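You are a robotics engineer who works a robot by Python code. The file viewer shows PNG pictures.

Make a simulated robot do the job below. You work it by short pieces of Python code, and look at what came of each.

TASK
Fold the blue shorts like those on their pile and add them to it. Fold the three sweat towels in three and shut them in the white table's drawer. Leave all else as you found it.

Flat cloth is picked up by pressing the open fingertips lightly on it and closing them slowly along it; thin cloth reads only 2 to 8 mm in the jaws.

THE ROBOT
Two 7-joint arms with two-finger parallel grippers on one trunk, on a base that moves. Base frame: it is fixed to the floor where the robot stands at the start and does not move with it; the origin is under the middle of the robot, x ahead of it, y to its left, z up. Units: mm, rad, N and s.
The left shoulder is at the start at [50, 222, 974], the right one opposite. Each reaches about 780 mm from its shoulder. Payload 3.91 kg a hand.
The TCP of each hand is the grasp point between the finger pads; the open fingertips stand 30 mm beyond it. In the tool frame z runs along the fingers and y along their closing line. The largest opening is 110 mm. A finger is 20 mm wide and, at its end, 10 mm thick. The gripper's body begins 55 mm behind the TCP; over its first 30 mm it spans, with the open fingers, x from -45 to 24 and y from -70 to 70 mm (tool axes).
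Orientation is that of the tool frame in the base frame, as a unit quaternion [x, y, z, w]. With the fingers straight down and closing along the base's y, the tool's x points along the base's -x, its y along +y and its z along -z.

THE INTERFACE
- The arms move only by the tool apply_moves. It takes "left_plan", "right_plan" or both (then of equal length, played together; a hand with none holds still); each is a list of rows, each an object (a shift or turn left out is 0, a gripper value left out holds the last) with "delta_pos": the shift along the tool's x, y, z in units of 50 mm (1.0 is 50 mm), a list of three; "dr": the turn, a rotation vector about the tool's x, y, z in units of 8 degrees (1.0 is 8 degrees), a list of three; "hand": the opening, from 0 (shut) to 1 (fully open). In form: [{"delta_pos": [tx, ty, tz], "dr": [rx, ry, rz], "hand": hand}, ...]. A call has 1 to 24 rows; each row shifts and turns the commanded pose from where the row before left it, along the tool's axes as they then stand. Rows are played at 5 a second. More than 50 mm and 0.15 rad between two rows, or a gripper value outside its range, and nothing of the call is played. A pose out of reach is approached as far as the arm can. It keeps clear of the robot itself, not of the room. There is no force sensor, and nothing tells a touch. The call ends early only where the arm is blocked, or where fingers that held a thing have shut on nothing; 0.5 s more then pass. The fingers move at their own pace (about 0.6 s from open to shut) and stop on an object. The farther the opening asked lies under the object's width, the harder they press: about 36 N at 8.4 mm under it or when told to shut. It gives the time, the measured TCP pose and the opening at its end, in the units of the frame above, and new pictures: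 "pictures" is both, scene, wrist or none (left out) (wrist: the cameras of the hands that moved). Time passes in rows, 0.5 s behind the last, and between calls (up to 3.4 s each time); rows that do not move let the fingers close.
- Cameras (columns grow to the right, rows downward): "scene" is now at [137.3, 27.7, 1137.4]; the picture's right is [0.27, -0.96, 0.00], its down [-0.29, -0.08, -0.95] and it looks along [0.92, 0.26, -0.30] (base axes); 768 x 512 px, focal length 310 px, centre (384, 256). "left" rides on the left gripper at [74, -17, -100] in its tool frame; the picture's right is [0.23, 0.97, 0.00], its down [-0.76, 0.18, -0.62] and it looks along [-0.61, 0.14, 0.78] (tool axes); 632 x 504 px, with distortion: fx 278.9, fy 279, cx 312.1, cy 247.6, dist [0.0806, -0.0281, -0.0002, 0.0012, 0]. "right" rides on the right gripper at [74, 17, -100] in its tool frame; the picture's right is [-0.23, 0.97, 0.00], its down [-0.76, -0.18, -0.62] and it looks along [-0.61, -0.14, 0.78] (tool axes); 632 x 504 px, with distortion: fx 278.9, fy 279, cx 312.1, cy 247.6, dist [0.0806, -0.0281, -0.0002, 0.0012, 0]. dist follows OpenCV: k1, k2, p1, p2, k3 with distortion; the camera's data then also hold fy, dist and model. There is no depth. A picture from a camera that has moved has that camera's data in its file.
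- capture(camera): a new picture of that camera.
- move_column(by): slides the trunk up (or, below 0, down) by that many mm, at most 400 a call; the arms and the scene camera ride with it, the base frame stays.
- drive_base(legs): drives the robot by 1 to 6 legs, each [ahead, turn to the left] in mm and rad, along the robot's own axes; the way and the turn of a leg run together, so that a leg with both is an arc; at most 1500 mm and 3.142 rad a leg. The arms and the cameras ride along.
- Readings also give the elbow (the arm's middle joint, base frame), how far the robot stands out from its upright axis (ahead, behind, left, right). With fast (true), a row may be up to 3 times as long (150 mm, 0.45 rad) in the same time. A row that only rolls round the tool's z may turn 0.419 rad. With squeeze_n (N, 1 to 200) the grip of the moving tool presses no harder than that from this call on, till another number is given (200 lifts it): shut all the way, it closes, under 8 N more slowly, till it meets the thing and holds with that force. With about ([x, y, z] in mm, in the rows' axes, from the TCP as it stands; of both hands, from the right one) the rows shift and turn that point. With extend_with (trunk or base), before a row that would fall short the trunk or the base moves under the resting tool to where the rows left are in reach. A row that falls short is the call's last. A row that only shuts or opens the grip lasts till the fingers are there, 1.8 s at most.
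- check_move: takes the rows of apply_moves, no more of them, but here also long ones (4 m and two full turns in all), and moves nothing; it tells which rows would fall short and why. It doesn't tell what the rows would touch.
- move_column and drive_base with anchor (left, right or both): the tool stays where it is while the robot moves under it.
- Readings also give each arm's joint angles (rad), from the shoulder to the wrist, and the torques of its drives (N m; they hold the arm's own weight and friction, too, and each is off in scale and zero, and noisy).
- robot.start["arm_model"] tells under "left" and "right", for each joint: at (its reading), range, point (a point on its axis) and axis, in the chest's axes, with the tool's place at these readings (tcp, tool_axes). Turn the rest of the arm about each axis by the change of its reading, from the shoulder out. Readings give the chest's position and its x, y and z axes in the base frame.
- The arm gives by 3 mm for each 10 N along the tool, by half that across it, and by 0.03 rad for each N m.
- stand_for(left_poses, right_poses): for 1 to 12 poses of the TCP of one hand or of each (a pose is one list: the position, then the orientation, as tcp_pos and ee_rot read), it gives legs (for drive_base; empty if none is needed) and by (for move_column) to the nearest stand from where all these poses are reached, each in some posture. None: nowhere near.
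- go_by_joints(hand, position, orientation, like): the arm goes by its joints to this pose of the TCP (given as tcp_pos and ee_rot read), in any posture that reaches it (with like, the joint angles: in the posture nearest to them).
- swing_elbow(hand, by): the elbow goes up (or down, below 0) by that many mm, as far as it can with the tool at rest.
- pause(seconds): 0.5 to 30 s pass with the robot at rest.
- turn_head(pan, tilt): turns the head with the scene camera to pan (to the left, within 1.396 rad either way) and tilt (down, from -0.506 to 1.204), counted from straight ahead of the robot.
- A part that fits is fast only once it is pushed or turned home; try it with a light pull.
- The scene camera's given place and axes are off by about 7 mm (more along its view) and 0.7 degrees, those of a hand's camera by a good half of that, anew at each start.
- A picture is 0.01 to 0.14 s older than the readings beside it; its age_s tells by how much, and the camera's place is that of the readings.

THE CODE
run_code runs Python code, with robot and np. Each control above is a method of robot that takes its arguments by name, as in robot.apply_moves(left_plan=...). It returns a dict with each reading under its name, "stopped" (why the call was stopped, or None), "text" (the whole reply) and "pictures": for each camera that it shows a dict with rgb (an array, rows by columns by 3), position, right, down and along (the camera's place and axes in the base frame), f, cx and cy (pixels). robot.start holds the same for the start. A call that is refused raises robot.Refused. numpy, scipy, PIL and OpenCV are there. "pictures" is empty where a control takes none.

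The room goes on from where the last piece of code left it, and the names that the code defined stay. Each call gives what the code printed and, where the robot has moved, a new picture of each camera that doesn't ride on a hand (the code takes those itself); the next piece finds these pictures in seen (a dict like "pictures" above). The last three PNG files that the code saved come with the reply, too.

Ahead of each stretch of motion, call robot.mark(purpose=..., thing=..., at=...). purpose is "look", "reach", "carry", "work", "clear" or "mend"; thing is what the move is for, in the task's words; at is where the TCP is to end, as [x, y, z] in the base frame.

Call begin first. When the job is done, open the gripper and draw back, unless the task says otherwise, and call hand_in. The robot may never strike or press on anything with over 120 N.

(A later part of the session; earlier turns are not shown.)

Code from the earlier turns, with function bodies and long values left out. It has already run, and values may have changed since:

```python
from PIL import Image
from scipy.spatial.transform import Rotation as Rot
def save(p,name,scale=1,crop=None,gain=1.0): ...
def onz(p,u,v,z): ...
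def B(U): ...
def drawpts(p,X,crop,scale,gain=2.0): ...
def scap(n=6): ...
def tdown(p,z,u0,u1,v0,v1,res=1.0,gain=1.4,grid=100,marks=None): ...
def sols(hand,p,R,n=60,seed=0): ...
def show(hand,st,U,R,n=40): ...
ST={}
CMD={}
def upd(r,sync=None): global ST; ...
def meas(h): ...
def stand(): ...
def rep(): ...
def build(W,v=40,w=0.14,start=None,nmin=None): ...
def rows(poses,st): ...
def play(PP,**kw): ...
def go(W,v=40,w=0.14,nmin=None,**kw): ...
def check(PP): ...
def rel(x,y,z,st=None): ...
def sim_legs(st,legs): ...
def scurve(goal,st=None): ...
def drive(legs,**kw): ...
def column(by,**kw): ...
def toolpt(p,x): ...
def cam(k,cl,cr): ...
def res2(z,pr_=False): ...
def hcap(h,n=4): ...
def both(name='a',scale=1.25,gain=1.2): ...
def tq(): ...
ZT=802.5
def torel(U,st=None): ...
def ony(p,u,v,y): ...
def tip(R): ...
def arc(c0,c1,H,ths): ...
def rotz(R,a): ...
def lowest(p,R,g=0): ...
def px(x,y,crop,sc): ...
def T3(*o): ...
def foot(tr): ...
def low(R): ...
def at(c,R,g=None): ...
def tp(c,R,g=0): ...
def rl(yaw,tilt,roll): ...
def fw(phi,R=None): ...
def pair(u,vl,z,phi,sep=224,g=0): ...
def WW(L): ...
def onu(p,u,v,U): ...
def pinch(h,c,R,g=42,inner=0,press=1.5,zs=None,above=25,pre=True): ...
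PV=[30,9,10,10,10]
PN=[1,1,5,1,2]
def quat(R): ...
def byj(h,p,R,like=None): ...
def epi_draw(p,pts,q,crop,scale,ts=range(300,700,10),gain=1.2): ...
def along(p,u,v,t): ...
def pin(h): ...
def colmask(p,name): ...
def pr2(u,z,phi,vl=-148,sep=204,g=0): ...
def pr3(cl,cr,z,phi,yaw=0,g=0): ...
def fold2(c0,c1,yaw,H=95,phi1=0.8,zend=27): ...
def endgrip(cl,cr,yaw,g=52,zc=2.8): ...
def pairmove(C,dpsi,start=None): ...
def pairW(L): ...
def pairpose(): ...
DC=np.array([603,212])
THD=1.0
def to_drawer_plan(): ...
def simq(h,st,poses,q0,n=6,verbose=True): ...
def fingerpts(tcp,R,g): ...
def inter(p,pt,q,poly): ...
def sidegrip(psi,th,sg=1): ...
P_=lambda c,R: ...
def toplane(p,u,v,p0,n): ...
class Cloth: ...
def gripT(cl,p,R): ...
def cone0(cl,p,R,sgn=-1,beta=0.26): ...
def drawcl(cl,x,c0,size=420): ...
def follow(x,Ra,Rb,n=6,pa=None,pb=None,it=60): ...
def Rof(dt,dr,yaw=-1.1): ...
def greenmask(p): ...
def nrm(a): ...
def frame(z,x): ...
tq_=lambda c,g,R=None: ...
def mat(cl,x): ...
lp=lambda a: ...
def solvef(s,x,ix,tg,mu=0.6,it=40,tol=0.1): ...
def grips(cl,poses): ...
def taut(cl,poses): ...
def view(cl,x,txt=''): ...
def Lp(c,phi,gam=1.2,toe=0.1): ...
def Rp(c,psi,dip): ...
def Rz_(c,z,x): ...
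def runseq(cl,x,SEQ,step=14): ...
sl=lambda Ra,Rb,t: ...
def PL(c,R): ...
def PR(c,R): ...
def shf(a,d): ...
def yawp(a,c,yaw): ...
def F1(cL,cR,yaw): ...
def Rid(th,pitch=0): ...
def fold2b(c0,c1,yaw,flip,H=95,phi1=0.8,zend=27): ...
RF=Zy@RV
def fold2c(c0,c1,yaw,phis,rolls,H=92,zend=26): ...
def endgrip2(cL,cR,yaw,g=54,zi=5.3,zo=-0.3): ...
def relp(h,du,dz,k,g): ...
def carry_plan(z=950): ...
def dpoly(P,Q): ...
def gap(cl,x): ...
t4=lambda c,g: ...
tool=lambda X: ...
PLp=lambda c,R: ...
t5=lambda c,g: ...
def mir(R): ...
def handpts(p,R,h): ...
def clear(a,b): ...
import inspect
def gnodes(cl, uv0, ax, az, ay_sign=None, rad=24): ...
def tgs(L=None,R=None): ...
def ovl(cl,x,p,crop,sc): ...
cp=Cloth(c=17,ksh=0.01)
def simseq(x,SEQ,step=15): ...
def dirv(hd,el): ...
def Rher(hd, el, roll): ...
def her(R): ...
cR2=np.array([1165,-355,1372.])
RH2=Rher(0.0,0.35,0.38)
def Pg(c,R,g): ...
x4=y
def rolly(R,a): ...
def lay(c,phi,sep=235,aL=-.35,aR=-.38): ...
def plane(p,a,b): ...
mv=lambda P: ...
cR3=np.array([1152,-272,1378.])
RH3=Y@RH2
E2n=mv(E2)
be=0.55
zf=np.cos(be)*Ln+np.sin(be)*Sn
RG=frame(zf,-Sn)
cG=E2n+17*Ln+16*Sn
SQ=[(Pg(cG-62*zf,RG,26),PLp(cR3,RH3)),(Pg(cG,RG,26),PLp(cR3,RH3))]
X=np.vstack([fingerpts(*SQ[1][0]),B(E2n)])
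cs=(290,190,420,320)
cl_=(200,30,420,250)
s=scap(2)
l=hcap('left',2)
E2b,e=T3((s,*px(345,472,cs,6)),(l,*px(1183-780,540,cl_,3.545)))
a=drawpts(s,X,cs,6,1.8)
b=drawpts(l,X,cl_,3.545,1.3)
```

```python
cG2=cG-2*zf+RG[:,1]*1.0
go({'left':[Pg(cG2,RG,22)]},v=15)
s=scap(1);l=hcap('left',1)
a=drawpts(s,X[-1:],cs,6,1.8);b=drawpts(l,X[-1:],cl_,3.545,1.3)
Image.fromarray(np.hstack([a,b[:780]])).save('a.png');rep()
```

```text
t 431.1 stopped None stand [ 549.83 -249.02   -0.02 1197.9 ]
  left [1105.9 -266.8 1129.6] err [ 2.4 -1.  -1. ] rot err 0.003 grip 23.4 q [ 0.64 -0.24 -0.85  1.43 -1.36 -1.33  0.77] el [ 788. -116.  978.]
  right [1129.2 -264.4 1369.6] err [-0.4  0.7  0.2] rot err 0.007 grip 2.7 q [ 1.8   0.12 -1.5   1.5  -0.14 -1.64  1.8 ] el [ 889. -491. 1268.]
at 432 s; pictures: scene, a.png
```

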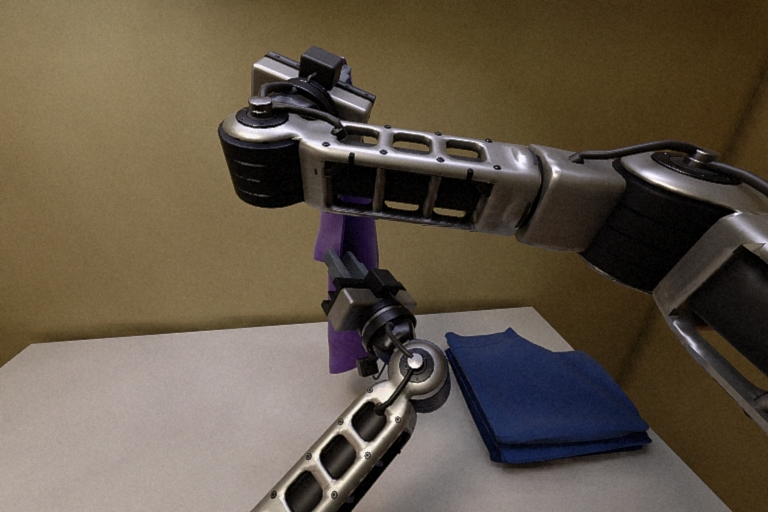

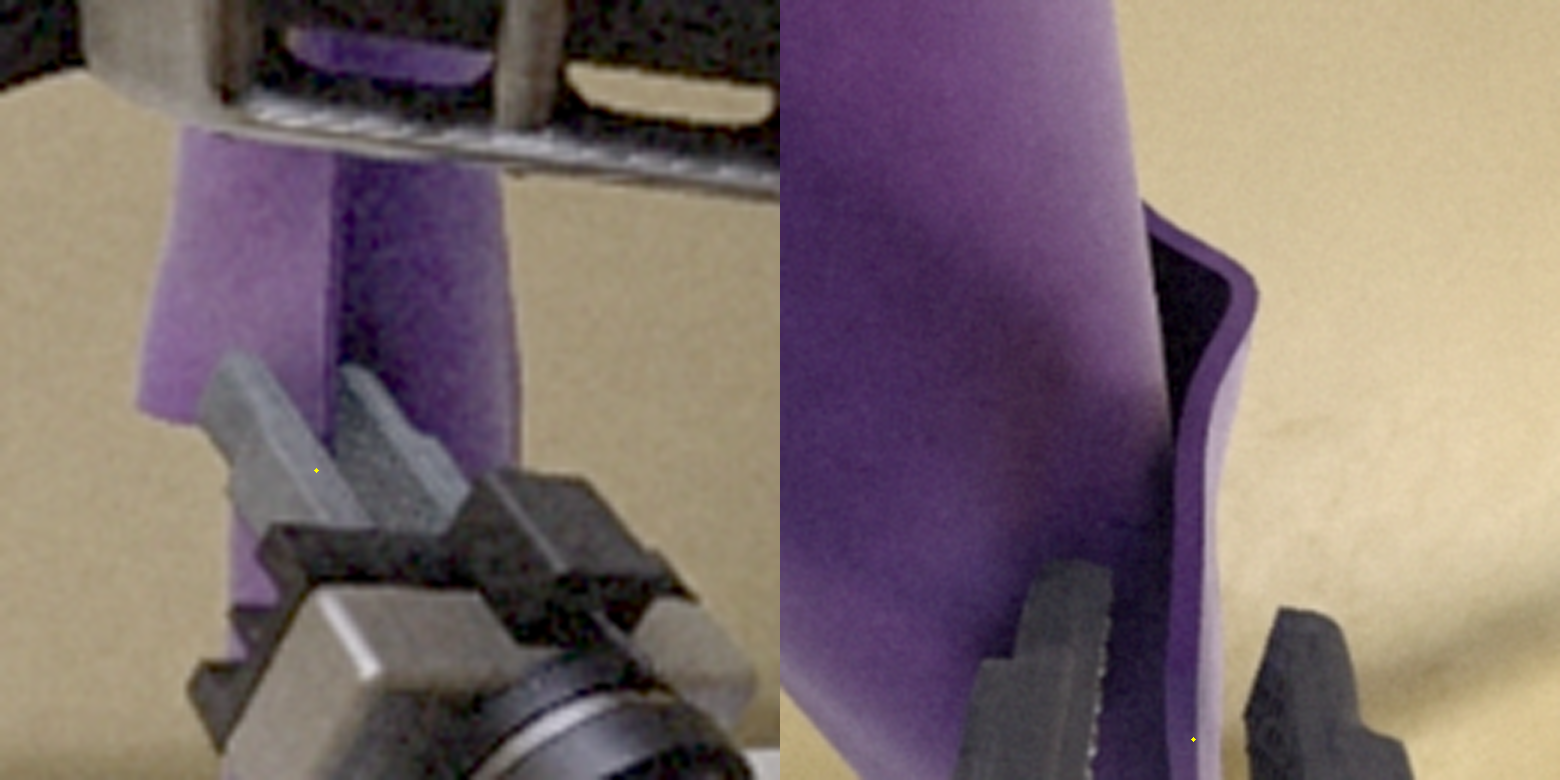

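```python
go({'left':[Pg(cG2,RG,0)]},nmin=1);rep()
qR=ST['right_joint angles'];qL=ST['left_joint angles'];st=stand()
# material frame of the left grip (uv: s from E1, l along the long edge)
azl=np.array([-np.sin(be),np.cos(be)]);axl=np.array([np.cos(be),np.sin(be)])
uvl=np.array([278-15.5,16.5]);gL=gnodes(cp,uvl,axl,azl,rad=23);print(gL[0])
y=simseq(x4,[(None,PLp(cR2,RH2)),(None,PLp(cR3,RH3))]);y=cp.solve(y,*tgs(CMD['left'],CMD['right']),it=300);x5=y
def lay(c,phi,sep=243,aL=-.45,aR=-.28,v0=-240):
    return (Pg((c[0],v0+sep/2,c[1]),rolly(fw(phi),aL),0),Pg((c[0],v0-sep/2,c[1]),rolly(fw(phi),aR),0))
S1=lay((1165,1312),.8)
mid=(Pg((1120,-175,1190),sl(RG,S1[0][1],.5),0),PLp((1158,-318,1352),sl(RH3,S1[1][1],.5)))
SP=[mid,S1]
PP=build(WW(SP),v=20,w=.1)
for i,(a,b) in enumerate(zip(PP['left'],PP['right'])):
    y=cp.solve(y,*tgs(a,b),it=50)
    if i%2==0: print(i,clear(a,b),np.linalg.norm(a[0]+a[1][:,2]*25-b[0]-b[1][:,2]*25).round(),end=' | ')
    if i==len(PP['left'])//2: ym=y.copy()
y=cp.solve(y,*tgs(a,b),it=400);x6=y
LY=[lay((1150,ZT+452),.75),lay((1120,ZT+422),.65),lay((1010,ZT+305),.35),lay((908,ZT+192),0),lay((858,ZT+135),-.2),lay((960,ZT+22),-.5)]
simq('left',st,[p[0][:2] for p in SP+LY],qL,n=6);simq('right',st,[p[1][:2] for p in SP+LY],qR,n=6)
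check(PP);check(build(WW(SP+LY),v=30))
Image.fromarray(np.vstack([view(cp,ym),view(cp,x6)])).save('a.png');print(x6[:,2].min())
```

```text
t 435.3 stopped None stand [ 549.83 -249.02   -0.02 1197.9 ]
  left [1105.4 -267.1 1129.7] err [ 1.9 -1.3 -0.9] rot err 0.003 grip 3.0 q [ 0.64 -0.24 -0.85  1.43 -1.36 -1.33  0.77] el [ 787. -116.  977.]
  right [1129.1 -264.5 1369.6] err [-0.5  0.5  0.2] rot err 0.007 grip 2.7 q [ 1.8   0.12 -1.5   1.5  -0.14 -1.64  1.8 ] el [ 889. -491. 1268.]
[264 265 286 287]
0 68.0 240.0 | 2 52.0 233.0 | 4 39.0 226.0 | 6 34.0 221.0 | 8 40.0 219.0 | 10 45.0 218.0 | 12 39.0 219.0 | 14 51.0 227.0 | 16 78.0 243.0 |   left [1096. -171. 1193.] q [ 0.74  0.2  -0.54  2.1  -0.08 -1.32 -0.37] err 0.000 el [ 260.  270. -206.] wd 326
  left [1149. -108. 1328.] q [ 1.52  0.3  -0.39  1.3   0.92 -1.74 -1.17] err 0.000 el [337. 303.   3.] wd 490
  left [1135. -108. 1271.] q [ 1.35  0.34 -0.37  1.48  0.93 -1.76 -1.1 ] err 0.000 el [330. 315. -44.] wd 459
  left [1106. -108. 1242.] q [ 1.28  0.36 -0.35  1.59  0.98 -1.85 -1.01] err 0.000 el [324. 321. -64.] wd 438
  left [1002. -108. 1129.] q [ 0.95  0.51 -0.36  1.99  1.22 -1.95 -0.68] err 0.000 el [ 274.  362. -138.] wd 352
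  left [ 908. -108. 1017.] q [ 0.57  0.61 -0.35  2.19  1.35 -1.94 -0.52] err 0.000 el [ 201.  386. -198.] wd 304
  left [ 862. -108.  960.] q [ 0.38  0.64 -0.37  2.2   1.37 -1.91 -0.51] err 0.001 el [ 157.  393. -220.] wd 301
  left [ 971. -108.  844.] q [ 0.63  0.41 -0.58  1.28  1.27 -1.88 -0.92] err 0.000 el [ 227.  330. -215.] wd 493
  right [1136. -307. 1357.] q [ 1.75  0.02 -1.13  1.31  0.13 -1.85  1.96] err 0.000 el [ 342. -210.   61.] wd 489
  right [1148. -355. 1329.] q [ 1.72  0.01 -0.75  1.08  0.37 -1.95  2.15] err 0.000 el [ 342. -211.   58.] wd 522
  right [1134. -355. 1272.] q [ 1.68  0.15 -0.98  1.28  0.63 -1.96  2.36] err 0.001 el [ 344. -251.   43.] wd 493
  right [1105. -355. 1244.] q [ 1.75  0.25 -1.18  1.4   0.92 -1.96  2.53] err 0.001 el [ 336. -278.   61.] wd 474
  right [1002. -355. 1130.] q [ 1.73  0.41 -1.41  1.79  1.35 -1.96  2.9 ] err 0.001 el [ 327. -322.   47.] wd 397
  right [ 908. -355. 1019.] q [ 1.44  0.46 -1.42  1.93  1.47 -1.96  2.95] err 0.077 el [ 323. -338.  -32.] wd 367
  right [ 863. -355.  961.] q [ 1.25  0.47 -1.43  1.94  1.47 -1.96  2.95] err 0.085 el [ 311. -339.  -85.] wd 365
  right [ 972. -355.  846.] q [ 1.16  0.16 -1.53  1.03  1.42 -1.87  2.39] err 0.016 el [ 322. -250. -119.] wd 529
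17 rows: every row is in reach
33 rows: every row is in reach
877.2652096621238
at 436 s; pictures: scene, a.png
```

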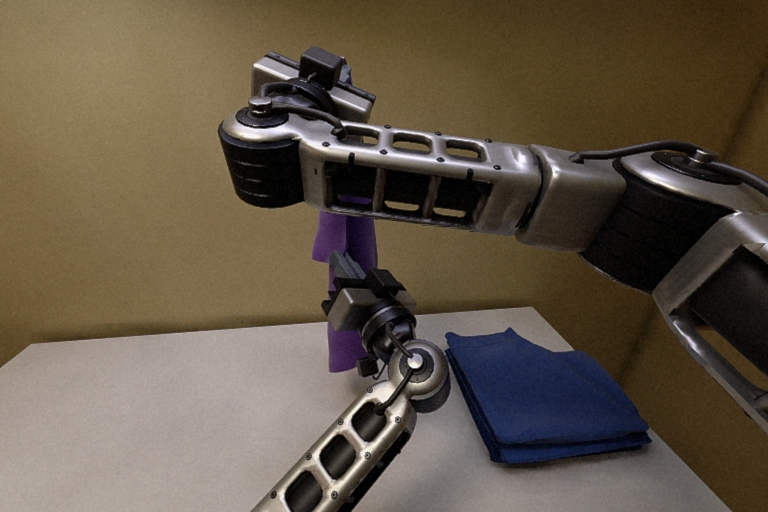

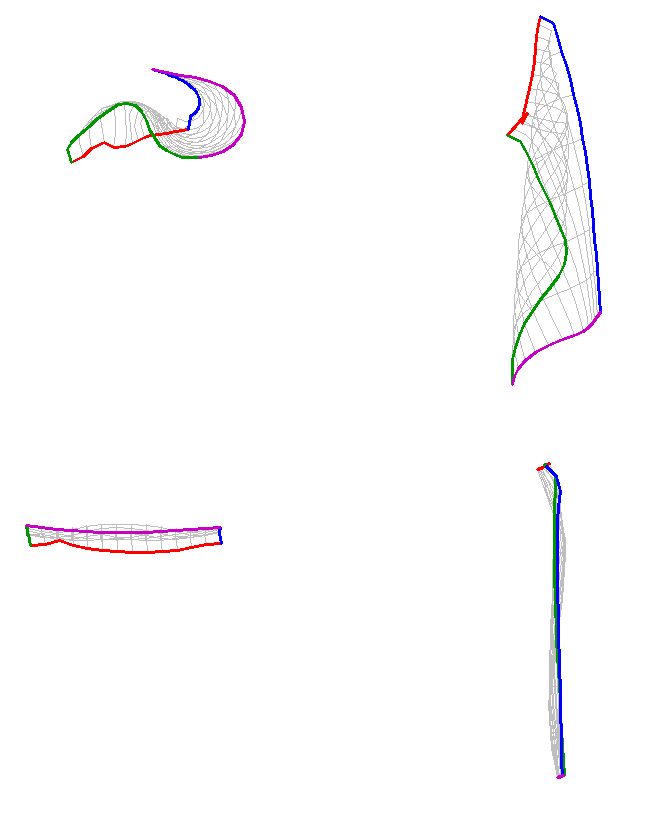

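```python
def lay(c,phi,sep=243,aL=-.45,aR=-.22,v0=-240):
    return (Pg((c[0],v0+sep/2,c[1]),rolly(fw(phi),aL),0),Pg((c[0],v0-sep/2,c[1]),rolly(fw(phi),aR),0))
S1=lay((1165,1305),.8)
mid=(Pg((1122,-166,1186),sl(RG,S1[0][1],.5),0),PLp((1158,-320,1350),sl(RH3,S1[1][1],.5)))
PP=build(WW([mid,S1]),v=18,w=.09)
print([(clear(a,b),np.linalg.norm(a[0]+a[1][:,2]*25-b[0]-b[1][:,2]*25).round()) for a,b in zip(PP['left'],PP['right'])][::2])
if 'every row' in check(PP)['text']:
    robot.mark(purpose='work',thing='purple sweat towel (spread it)',at=B(S1[0][0]).tolist())
    play(PP);rep()
    robot.turn_head(pan=0.02,tilt=0.75)
    s=scap(2);save(s,'s',2,gain=1.3);both('h')
```

```text
[(np.float64(68.0), np.float64(241.0)), (np.float64(53.0), np.float64(236.0)), (np.float64(44.0), np.float64(232.0)), (np.float64(43.0), np.float64(229.0)), (np.float64(49.0), np.float64(228.0)), (np.float64(55.0), np.float64(227.0)), (np.float64(51.0), np.float64(226.0)), (np.float64(53.0), np.float64(227.0)), (np.float64(66.0), np.float64(232.0)), (np.float64(87.0), np.float64(243.0))]
19 rows: every row is in reach
t 440.7 stopped None stand [ 549.83 -249.02   -0.02 1198.4 ]
  left [1151.4 -108.8 1320. ] err [ 2.6 -1.2 -0.7] rot err 0.005 grip 2.7 q [ 1.51  0.35 -0.45  1.33  0.98 -1.69 -1.12] el [ 893.   61. 1199.]
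  right [1147.4 -355.8 1321.7] err [-0.1  0.3 -0.3] rot err 0.002 grip 2.7 q [ 1.68  0.05 -0.74  1.17  0.42 -1.95  2.17] el [ 894. -479. 1246.]
at 445 s; pictures: scene, s.png, h.png
```

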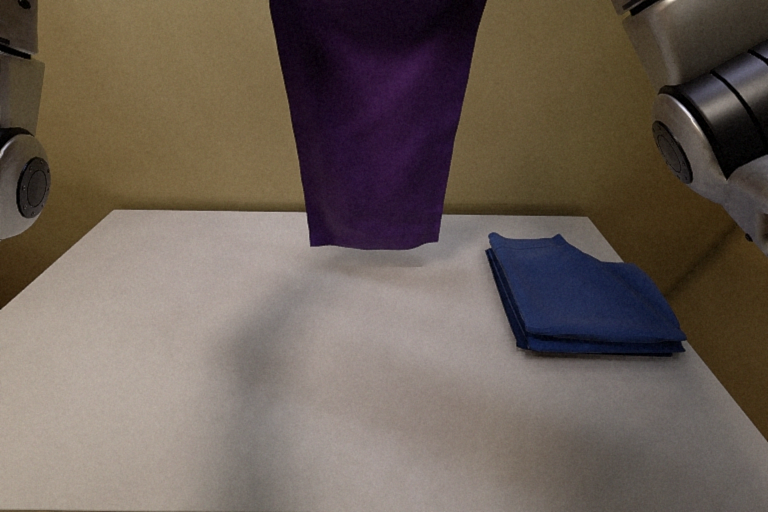

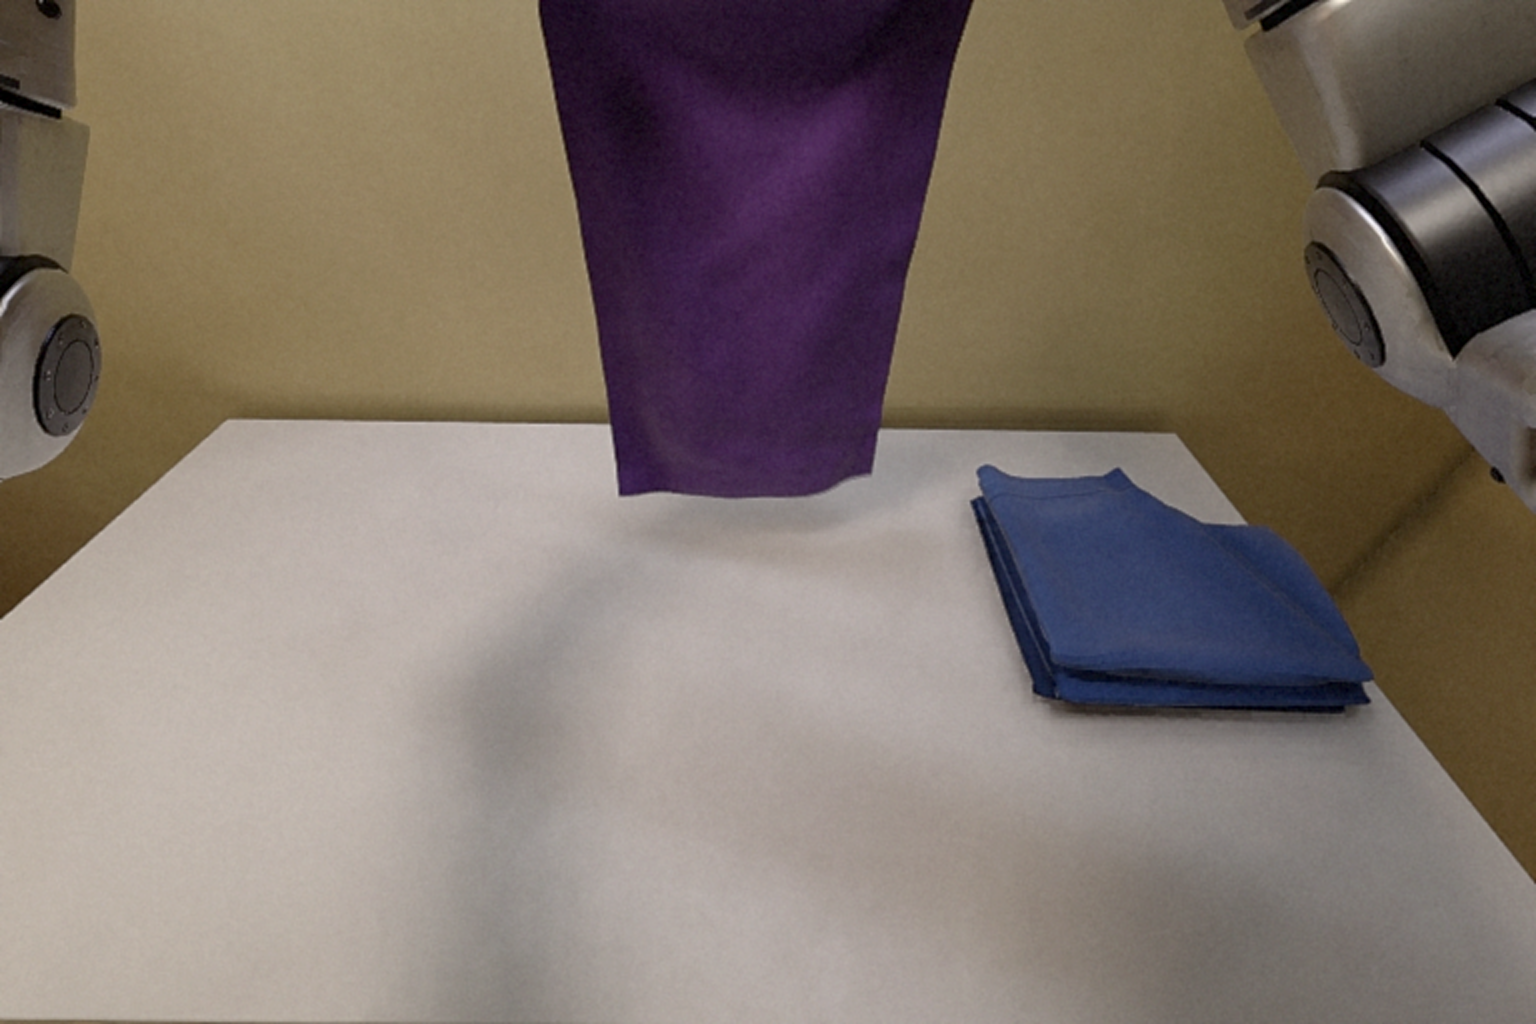

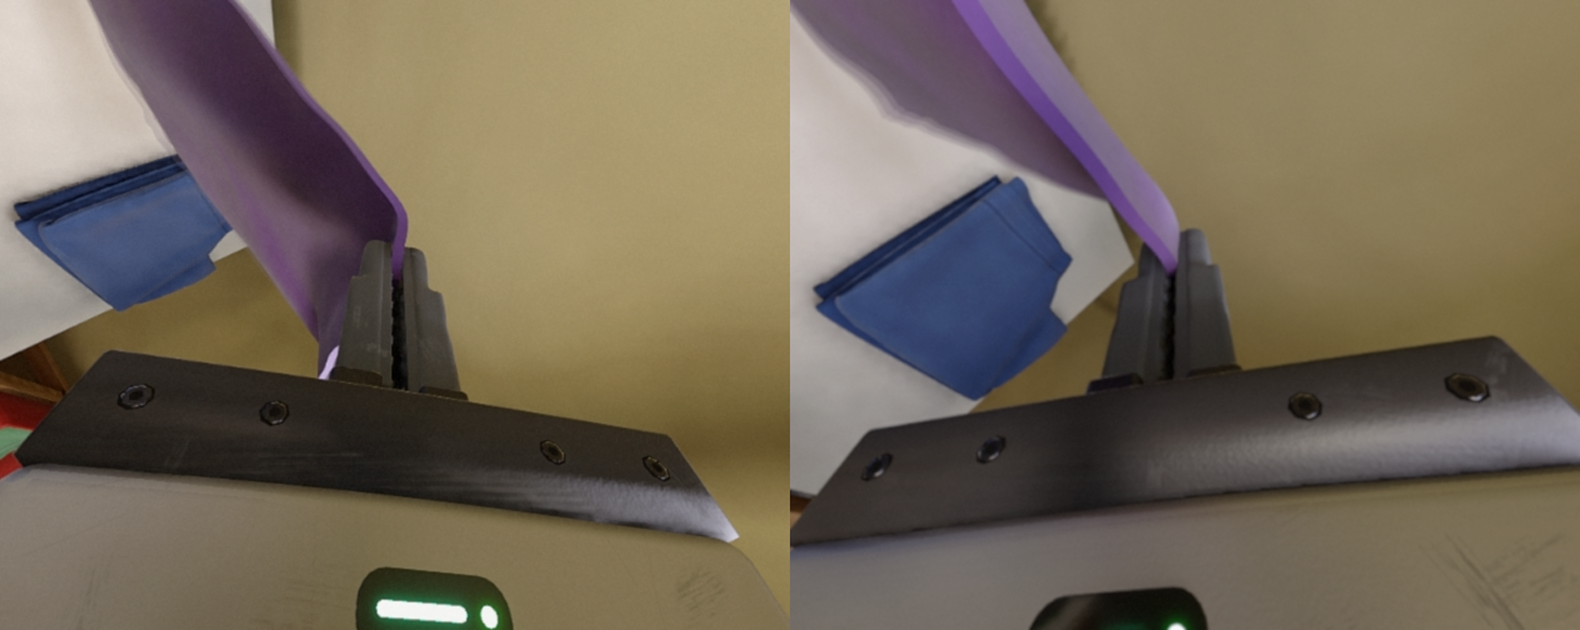

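```python
s=scap(2)
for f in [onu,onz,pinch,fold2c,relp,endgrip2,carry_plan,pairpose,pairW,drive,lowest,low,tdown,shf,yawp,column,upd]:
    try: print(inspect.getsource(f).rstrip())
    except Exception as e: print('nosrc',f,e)
print(PV,PN,RF,THD,DC)
save(s,'s',5,crop=(280,200,470,280),gain=1.3)
```

```text
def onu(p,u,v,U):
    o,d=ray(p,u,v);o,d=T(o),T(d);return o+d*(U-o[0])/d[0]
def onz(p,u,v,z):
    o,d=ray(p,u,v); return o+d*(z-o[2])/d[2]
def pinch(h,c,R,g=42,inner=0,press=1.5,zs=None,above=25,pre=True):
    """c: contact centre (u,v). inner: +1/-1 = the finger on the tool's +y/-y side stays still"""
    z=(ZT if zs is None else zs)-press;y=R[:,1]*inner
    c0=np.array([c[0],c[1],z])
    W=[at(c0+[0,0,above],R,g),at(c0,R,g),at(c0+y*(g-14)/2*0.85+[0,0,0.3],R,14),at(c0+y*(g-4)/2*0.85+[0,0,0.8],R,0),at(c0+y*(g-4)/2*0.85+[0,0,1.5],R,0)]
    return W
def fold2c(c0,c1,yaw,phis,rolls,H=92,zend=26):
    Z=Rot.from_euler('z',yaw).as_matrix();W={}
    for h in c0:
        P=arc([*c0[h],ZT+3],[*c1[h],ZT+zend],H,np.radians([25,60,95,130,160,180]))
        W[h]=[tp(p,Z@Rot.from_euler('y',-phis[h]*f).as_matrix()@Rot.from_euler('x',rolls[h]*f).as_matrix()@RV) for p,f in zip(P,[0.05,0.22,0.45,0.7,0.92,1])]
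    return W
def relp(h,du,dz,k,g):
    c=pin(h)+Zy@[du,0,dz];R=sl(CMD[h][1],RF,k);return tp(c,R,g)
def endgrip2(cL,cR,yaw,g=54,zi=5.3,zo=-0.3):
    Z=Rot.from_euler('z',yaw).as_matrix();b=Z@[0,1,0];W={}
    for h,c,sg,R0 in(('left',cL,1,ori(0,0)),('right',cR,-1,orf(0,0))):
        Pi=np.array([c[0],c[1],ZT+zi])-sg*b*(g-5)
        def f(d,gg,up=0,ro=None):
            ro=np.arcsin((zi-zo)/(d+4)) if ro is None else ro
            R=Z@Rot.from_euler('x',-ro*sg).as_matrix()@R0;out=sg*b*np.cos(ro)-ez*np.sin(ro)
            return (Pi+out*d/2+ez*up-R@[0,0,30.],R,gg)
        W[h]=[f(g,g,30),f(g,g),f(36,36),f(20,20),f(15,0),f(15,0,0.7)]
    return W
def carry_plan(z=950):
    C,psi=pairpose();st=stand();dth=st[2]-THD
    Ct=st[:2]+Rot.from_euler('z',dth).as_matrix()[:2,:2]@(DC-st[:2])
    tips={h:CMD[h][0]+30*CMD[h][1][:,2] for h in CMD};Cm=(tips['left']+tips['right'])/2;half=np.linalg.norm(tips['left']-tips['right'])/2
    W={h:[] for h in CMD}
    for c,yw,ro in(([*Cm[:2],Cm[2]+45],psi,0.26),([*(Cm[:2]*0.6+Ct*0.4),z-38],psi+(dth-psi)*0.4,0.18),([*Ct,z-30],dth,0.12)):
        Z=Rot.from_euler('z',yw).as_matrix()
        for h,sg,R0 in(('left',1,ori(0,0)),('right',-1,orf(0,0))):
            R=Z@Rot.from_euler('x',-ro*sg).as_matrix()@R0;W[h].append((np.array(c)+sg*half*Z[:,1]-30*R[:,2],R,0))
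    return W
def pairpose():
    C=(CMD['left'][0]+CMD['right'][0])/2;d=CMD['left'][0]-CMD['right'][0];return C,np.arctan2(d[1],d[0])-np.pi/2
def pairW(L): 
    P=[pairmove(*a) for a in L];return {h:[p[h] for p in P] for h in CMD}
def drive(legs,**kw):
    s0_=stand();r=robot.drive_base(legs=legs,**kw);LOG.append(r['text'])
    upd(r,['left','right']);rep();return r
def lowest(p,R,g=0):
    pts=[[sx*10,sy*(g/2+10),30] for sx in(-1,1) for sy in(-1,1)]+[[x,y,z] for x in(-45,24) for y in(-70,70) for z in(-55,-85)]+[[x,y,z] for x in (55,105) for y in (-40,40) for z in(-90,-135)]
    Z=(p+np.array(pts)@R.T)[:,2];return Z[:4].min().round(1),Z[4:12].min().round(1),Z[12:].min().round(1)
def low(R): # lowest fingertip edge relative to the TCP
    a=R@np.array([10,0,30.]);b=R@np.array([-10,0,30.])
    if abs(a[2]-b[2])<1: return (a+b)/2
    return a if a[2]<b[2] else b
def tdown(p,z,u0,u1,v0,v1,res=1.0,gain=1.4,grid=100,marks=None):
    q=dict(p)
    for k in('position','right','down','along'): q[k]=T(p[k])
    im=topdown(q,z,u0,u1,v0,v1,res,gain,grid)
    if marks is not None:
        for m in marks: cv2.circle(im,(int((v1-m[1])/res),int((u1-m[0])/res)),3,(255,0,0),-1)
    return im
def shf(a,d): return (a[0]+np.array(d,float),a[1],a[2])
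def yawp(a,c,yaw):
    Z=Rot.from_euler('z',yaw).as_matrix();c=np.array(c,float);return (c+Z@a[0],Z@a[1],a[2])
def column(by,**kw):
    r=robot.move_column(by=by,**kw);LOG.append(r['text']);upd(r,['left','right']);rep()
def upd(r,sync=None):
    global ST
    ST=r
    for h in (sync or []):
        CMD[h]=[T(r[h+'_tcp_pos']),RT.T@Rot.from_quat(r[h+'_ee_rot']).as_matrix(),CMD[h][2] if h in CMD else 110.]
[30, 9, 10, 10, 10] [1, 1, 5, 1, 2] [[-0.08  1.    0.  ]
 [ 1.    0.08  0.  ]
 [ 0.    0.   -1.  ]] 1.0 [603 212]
at 446 s; pictures: s.png
```

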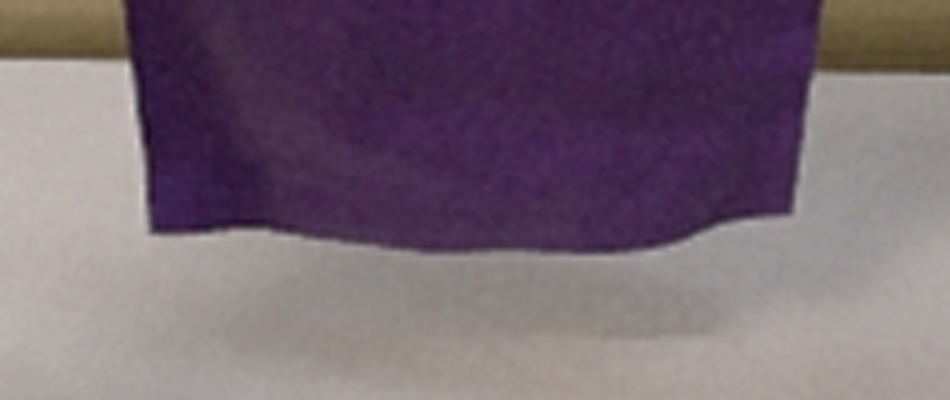

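```python
c_=(280,200,470,280)
for p in[(152,234),(450,252),(620,252),(793,213)]: print([onu(s,*px(*p,c_,5),U).round() for U in(1160,1180,1200,1220)])
LY=[lay((1150,ZT+462),.75),lay((1120,ZT+428),.65),lay((1010,ZT+308),.35),lay((908,ZT+192),0),lay((858,ZT+135),-.2)]
PP=build(WW(LY),v=[14,14,20,20,16]);check(PP)
FO=[lay((862,ZT+100),-.35),lay((905,ZT+70),-.45),lay((965,ZT+24),-.5)]
check(build(WW(LY+FO),v=30));print([lowest(*p) for p in FO[-1]])
```

```text
[array([1160., -102.,  895.]), array([1180.,  -96.,  877.]), array([1200.,  -89.,  860.]), array([1220.,  -83.,  842.])]
[array([1160., -222.,  888.]), array([1180., -221.,  870.]), array([1200., -220.,  852.]), array([1220., -218.,  834.])]
[array([1160., -291.,  889.]), array([1180., -293.,  871.]), array([1200., -294.,  853.]), array([1220., -296.,  835.])]
[array([1160., -358.,  911.]), array([1180., -363.,  894.]), array([1200., -367.,  877.]), array([1220., -372.,  860.])]
26 rows: every row is in reach
22 rows: every row is in reach
[(np.float64(813.9), np.float64(847.0), np.float64(858.1)), (np.float64(815.5), np.float64(856.9), np.float64(885.7))]
at 446 s; pictures: scene
```

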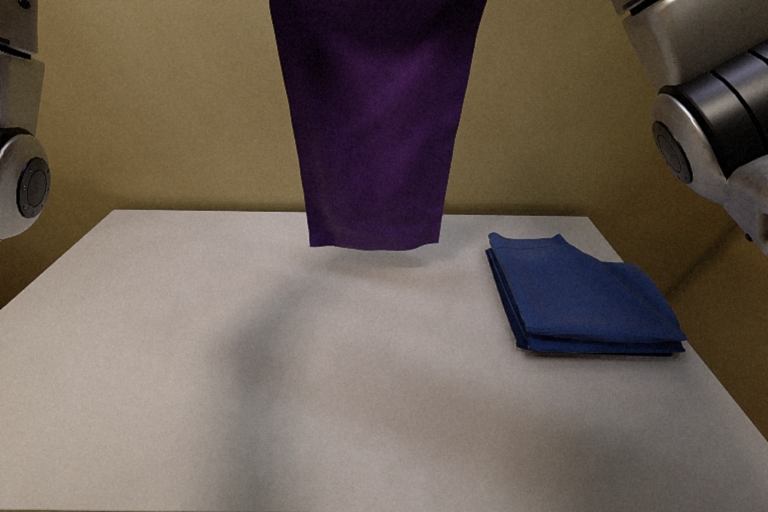

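```python
robot.mark(purpose='work',thing='purple sweat towel (lay it flat)',at=B(LY[-1][0][0]).tolist())
play(PP);rep()
s=scap(3);Image.fromarray(tdown(s,ZT+4,740,1240,-480,0,0.5,1.5,50)).save('t.png');both('h')
```

```text
t 452.0 stopped None stand [ 549.83 -249.02   -0.02 1198.5 ]
  left [ 864.5 -109.6  959. ] err [ 2.1 -2.  -0.6] rot err 0.008 grip 2.7 q [ 0.58  0.89 -0.69  2.2   1.52 -1.6  -0.47] el [ 732.  194. 1042.]
  right [ 863.9 -357.1  961.2] err [ 1.1 -1.1 -0.2] rot err 0.008 grip 2.7 q [ 1.9   0.36 -2.12  2.03  1.88 -1.3   3.  ] el [ 870. -567. 1282.]
at 453 s; pictures: scene, t.png, h.png
```

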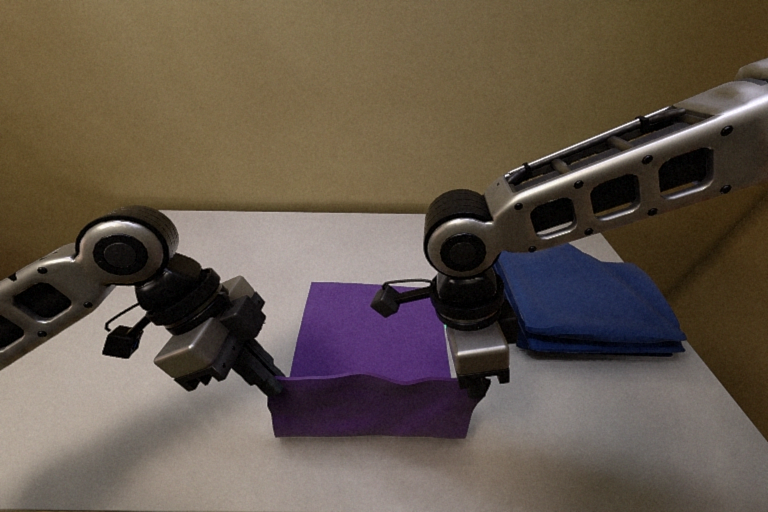

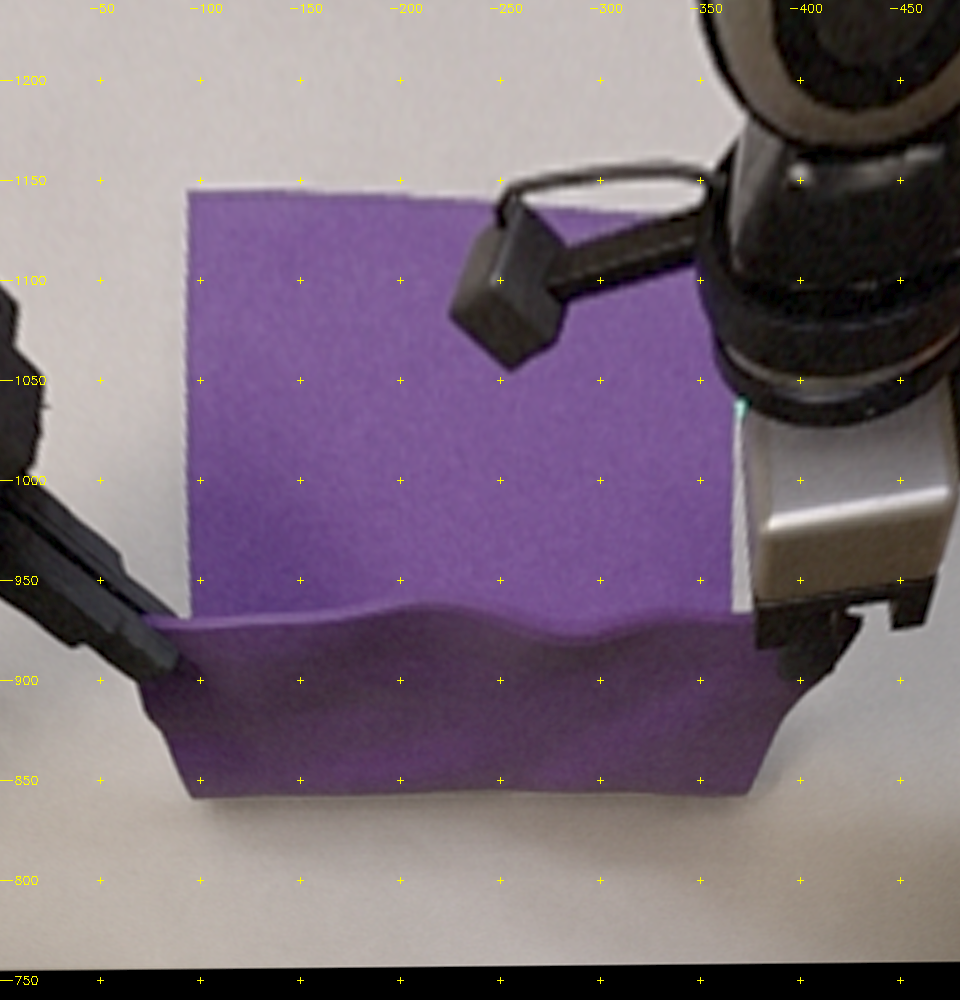

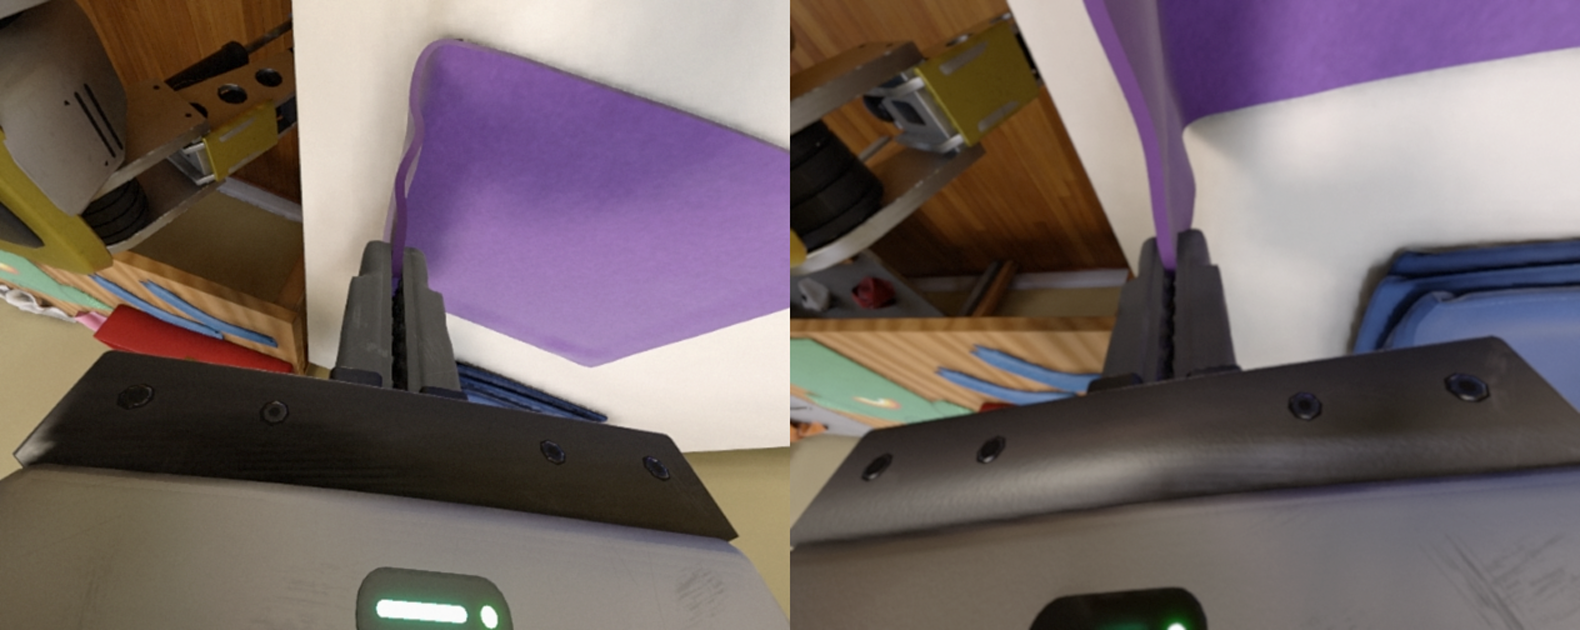

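```python
l=hcap('left');r=hcap('right')
Image.fromarray(np.hstack([tdown(p,ZT+4,780,1200,-420,-60,0.5,1.2,50) for p in(l,r)])).save('t.png')
```

```text
at 453 s; pictures: t.png
```

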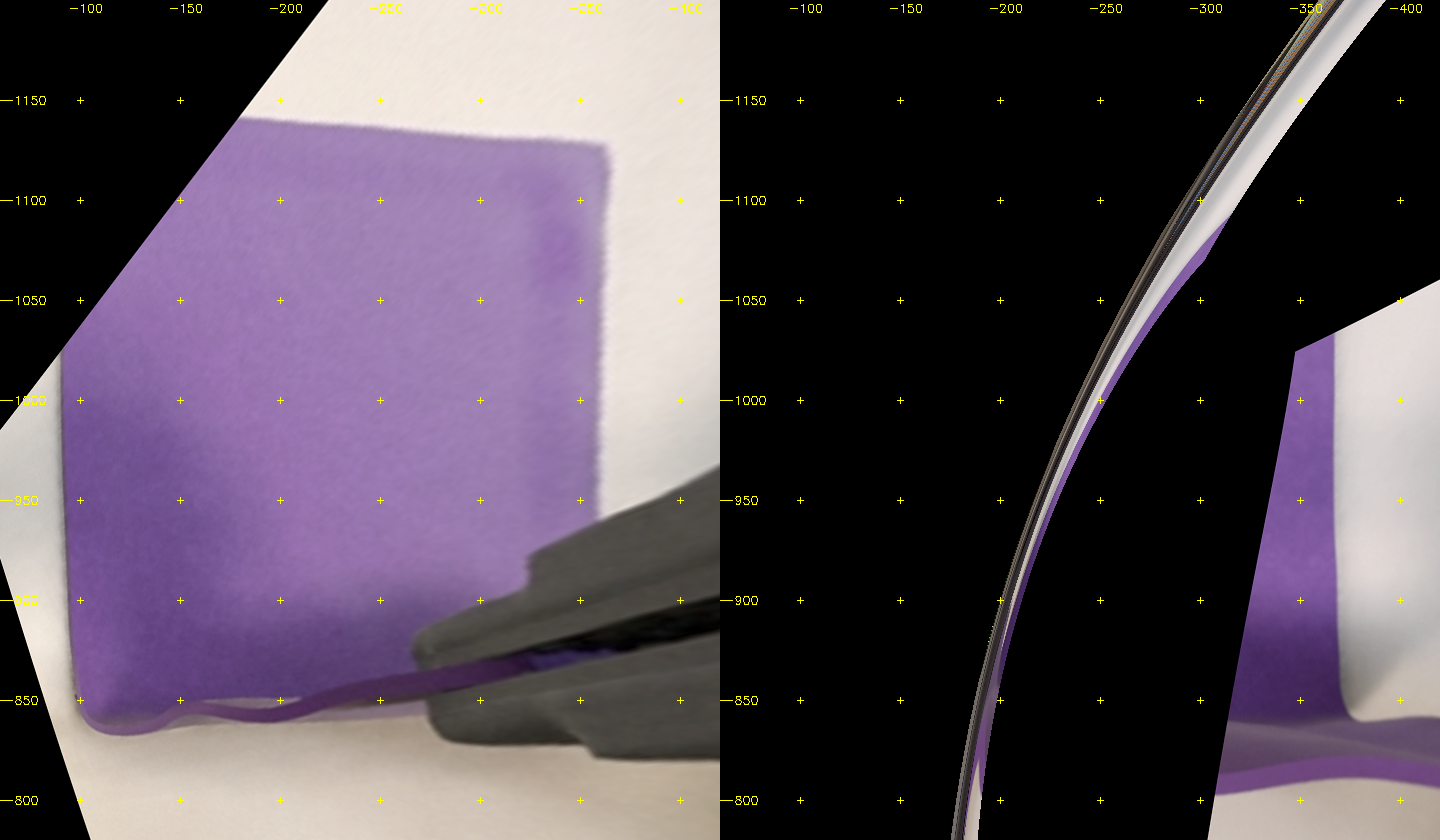

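```python
def lay2(u,z,phi,v0,sk=0,sep=244):
    a,b=lay((u,ZT+z),phi,sep=sep,v0=v0);return (shf(a,[sk,0,0]),shf(b,[-sk,0,0]))
FO=[lay2(903,106,-.35,-234,1),lay2(936,64,-.46,-230,3),lay2(952,25,-.5,-229,4)]
PP=build(WW(FO),v=[14,13,10])
if 'every row' in check(PP)['text']:
    robot.mark(purpose='work',thing='purple sweat towel (first fold)',at=B(FO[-1][0][0]).tolist())
    play(PP);rep()
    s=scap(3);Image.fromarray(tdown(s,ZT+8,740,1240,-480,0,0.5,1.5,50)).save('t.png');both('h')
```

```text
13 rows: every row is in reach
t 456.5 stopped None stand [ 549.83 -249.02   -0.02 1197.7 ]
  left [968.3 -97.8 846.3] err [ 1.5 -1.6 -1. ] rot err 0.005 grip 2.7 q [ 0.73  0.56 -0.85  1.32  1.51 -1.72 -0.89] el [ 793.  115. 1013.]
  right [ 960.2 -346.9  848.5] err [ 0.5 -1.3 -0.4] rot err 0.005 grip 2.7 q [ 1.49  0.12 -2.15  1.14  2.03 -1.49  2.4 ] el [ 895. -496. 1163.]
at 456 s; pictures: scene, t.png, h.png
```

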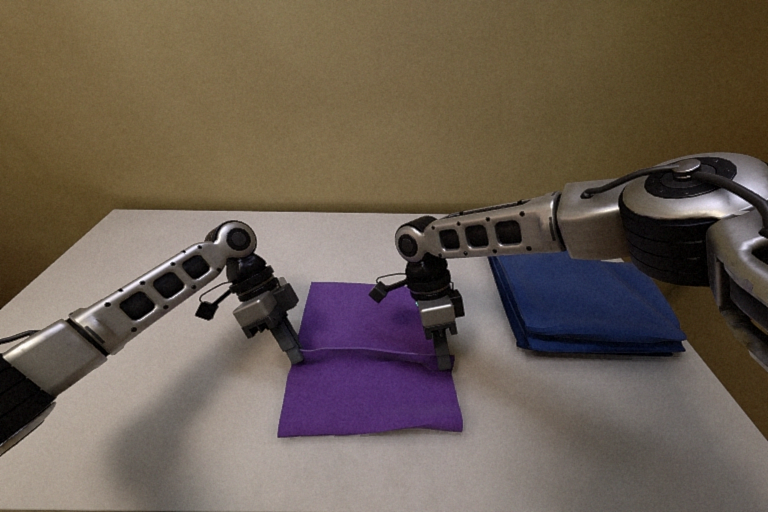

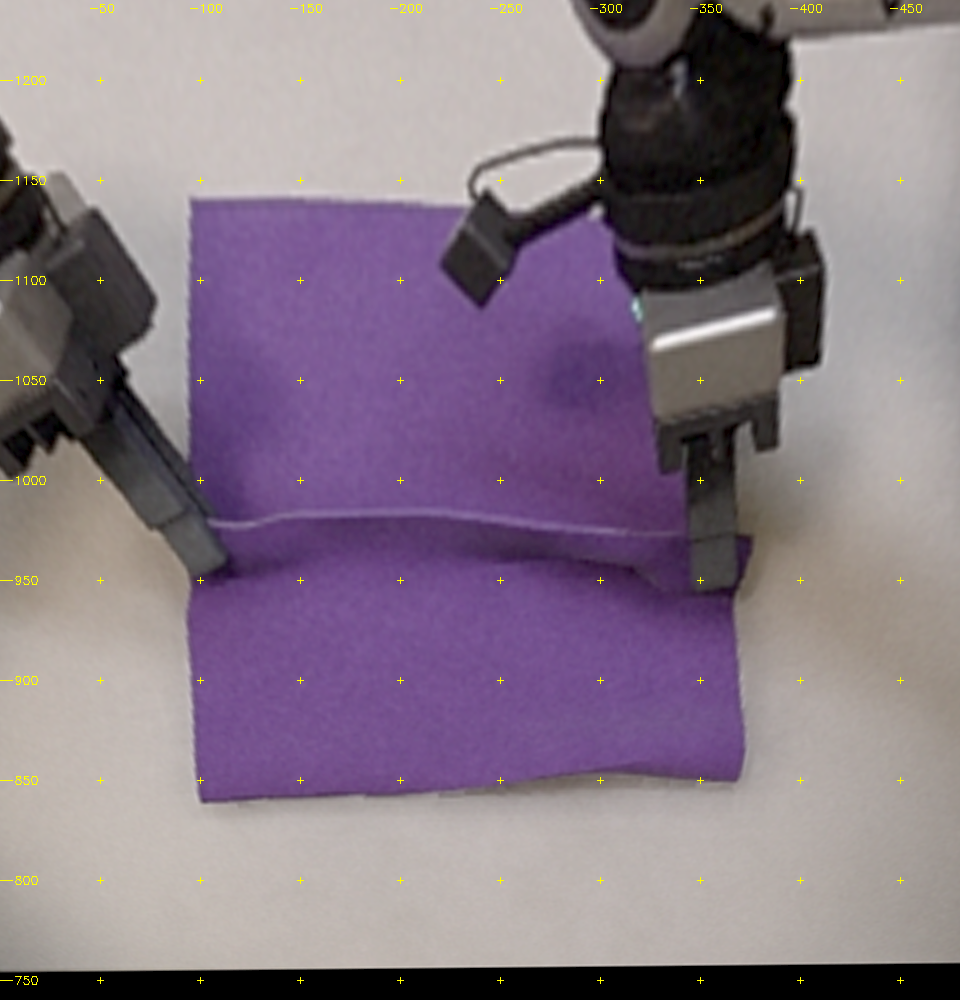

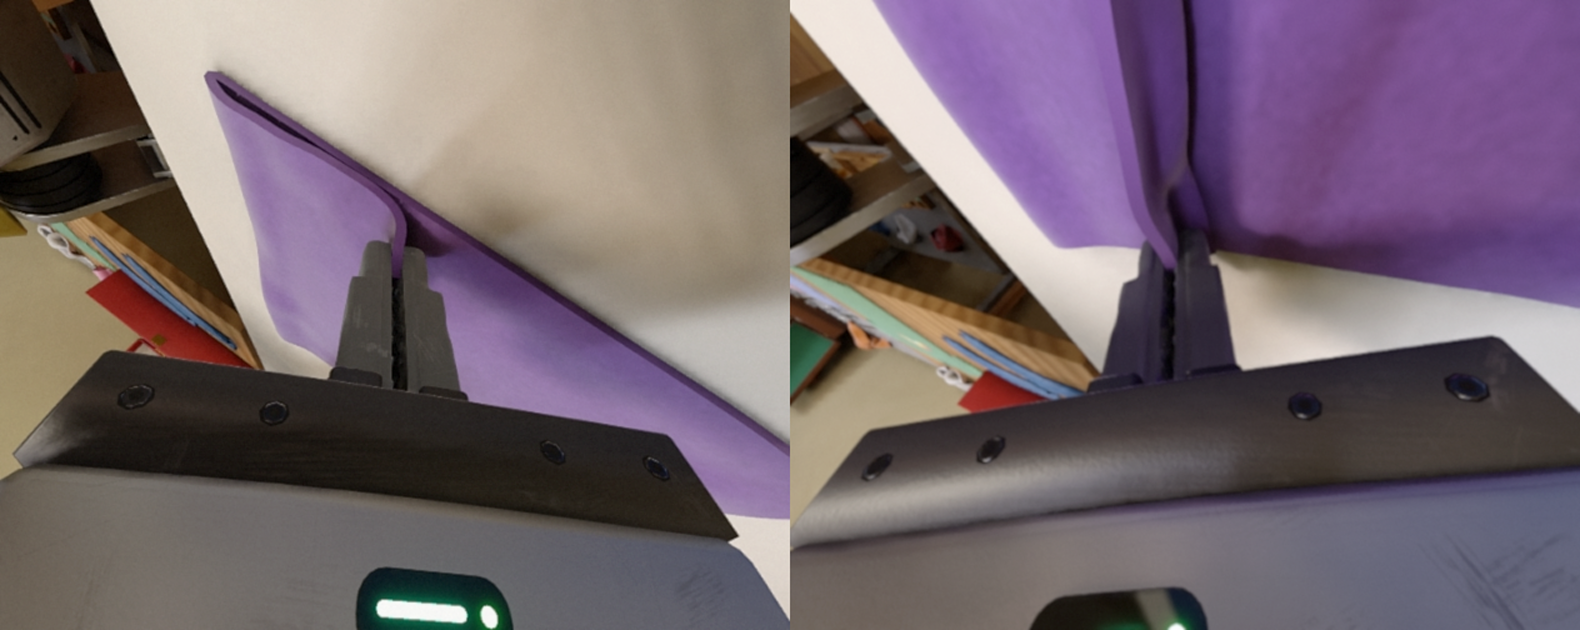

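```python
Zy=Rot.from_euler('z',-0.05).as_matrix();RF=Zy@fw(-0.05)
cF={'left':np.array([1143.-13,-108]),'right':np.array([1128.-13,-350])}
PI={h:pinch(h,cF[h],RF,32,inner=-1,above=22,press=0.3) for h in cF}
def relq(h,du,dz,k,g):
    c=pin(h)+[du,0,dz];return tp(c,sl(CMD[h][1],RF,k),g)
W={h:[relq(h,3,1,.02,17),relq(h,32,6,.12,24),relq(h,75,26,.5,30),PI[h][0]] for h in cF}
PP=build(W,v=[8,11,20,24],nmin=[2,2,1,1]);check(PP)
print([[lowest(*p)[0] for p in PP[h]] for h in PP]);print([clear(a,b) for a,b in zip(PP['left'],PP['right'])])
check(build({h:W[h]+PI[h][1:] for h in W}))
```

```text
11 rows: every row is in reach
[[np.float64(813.2), np.float64(812.1), np.float64(812.8), np.float64(814.7), np.float64(819.0), np.float64(832.3), np.float64(840.5), np.float64(840.9), np.float64(839.1), np.float64(833.7), np.float64(822.9)], [np.float64(814.8), np.float64(813.6), np.float64(814.4), np.float64(816.2), np.float64(820.4), np.float64(833.3), np.float64(841.3), np.float64(841.6), np.float64(839.6), np.float64(833.8), np.float64(822.9)]]
[np.float64(86.0), np.float64(86.0), np.float64(85.0), np.float64(85.0), np.float64(84.0), np.float64(84.0), np.float64(80.0), np.float64(77.0), np.float64(75.0), np.float64(74.0), np.float64(71.0)]
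7 rows: every row is in reach
at 456 s; pictures: scene
```

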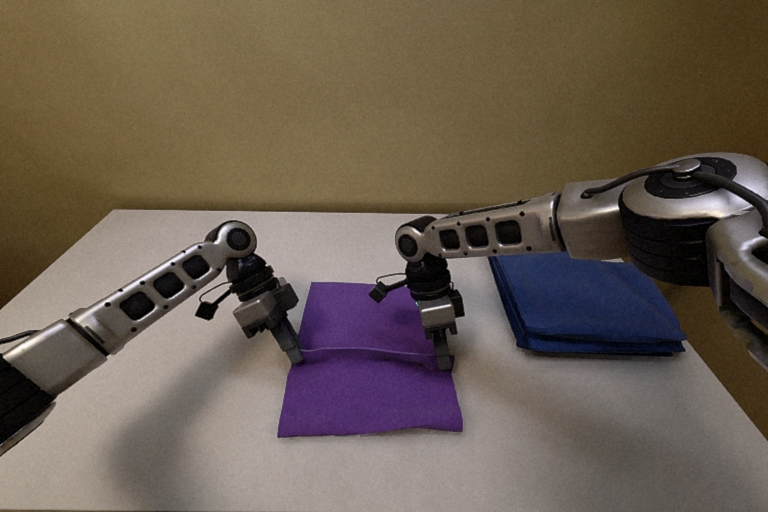

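```python
W={h:[relq(h,3,2,.02,18),relq(h,32,9,.12,26),relq(h,75,28,.5,30),PI[h][0]] for h in cF}
PP=build(W,v=[8,11,20,24],nmin=[3,2,1,1])
robot.mark(purpose='reach',thing='purple sweat towel (far corners)',at=B(PI['left'][0][0]).tolist())
play(PP);rep()
s=scap(3);l,r=both('h')
Image.fromarray(tdown(s,ZT+8,740,1240,-480,0,0.5,1.5,50)).save('t.png')
mk=[list(cF[h]+d) for h in cF for d in([16,10],[16,-10],[-16,10],[-16,-10])]
Image.fromarray(np.hstack([tdown(p,ZT+5,1050,1190,c-70,c+70,0.2,1.2,20,marks=mk) for p,c in((l,-108),(r,-350))])).save('u.png')
```

```text
t 459.6 stopped None stand [ 549.83 -249.02   -0.02 1198.5 ]
  left [1132.7 -110.   853.3] err [ 1.2 -1.9 -0.9] rot err 0.002 grip 31.8 q [ 1.13  0.18 -1.1   0.7   1.02 -1.52 -1.16] el [ 880.    3. 1081.]
  right [1117.1 -349.7  854.3] err [0.6 0.4 0.1] rot err 0.011 grip 31.8 q [ 1.45  0.08 -2.04  0.71  1.89 -1.21  2.19] el [ 894. -481. 1152.]
at 460 s; pictures: scene, h.png, t.png, u.png
```

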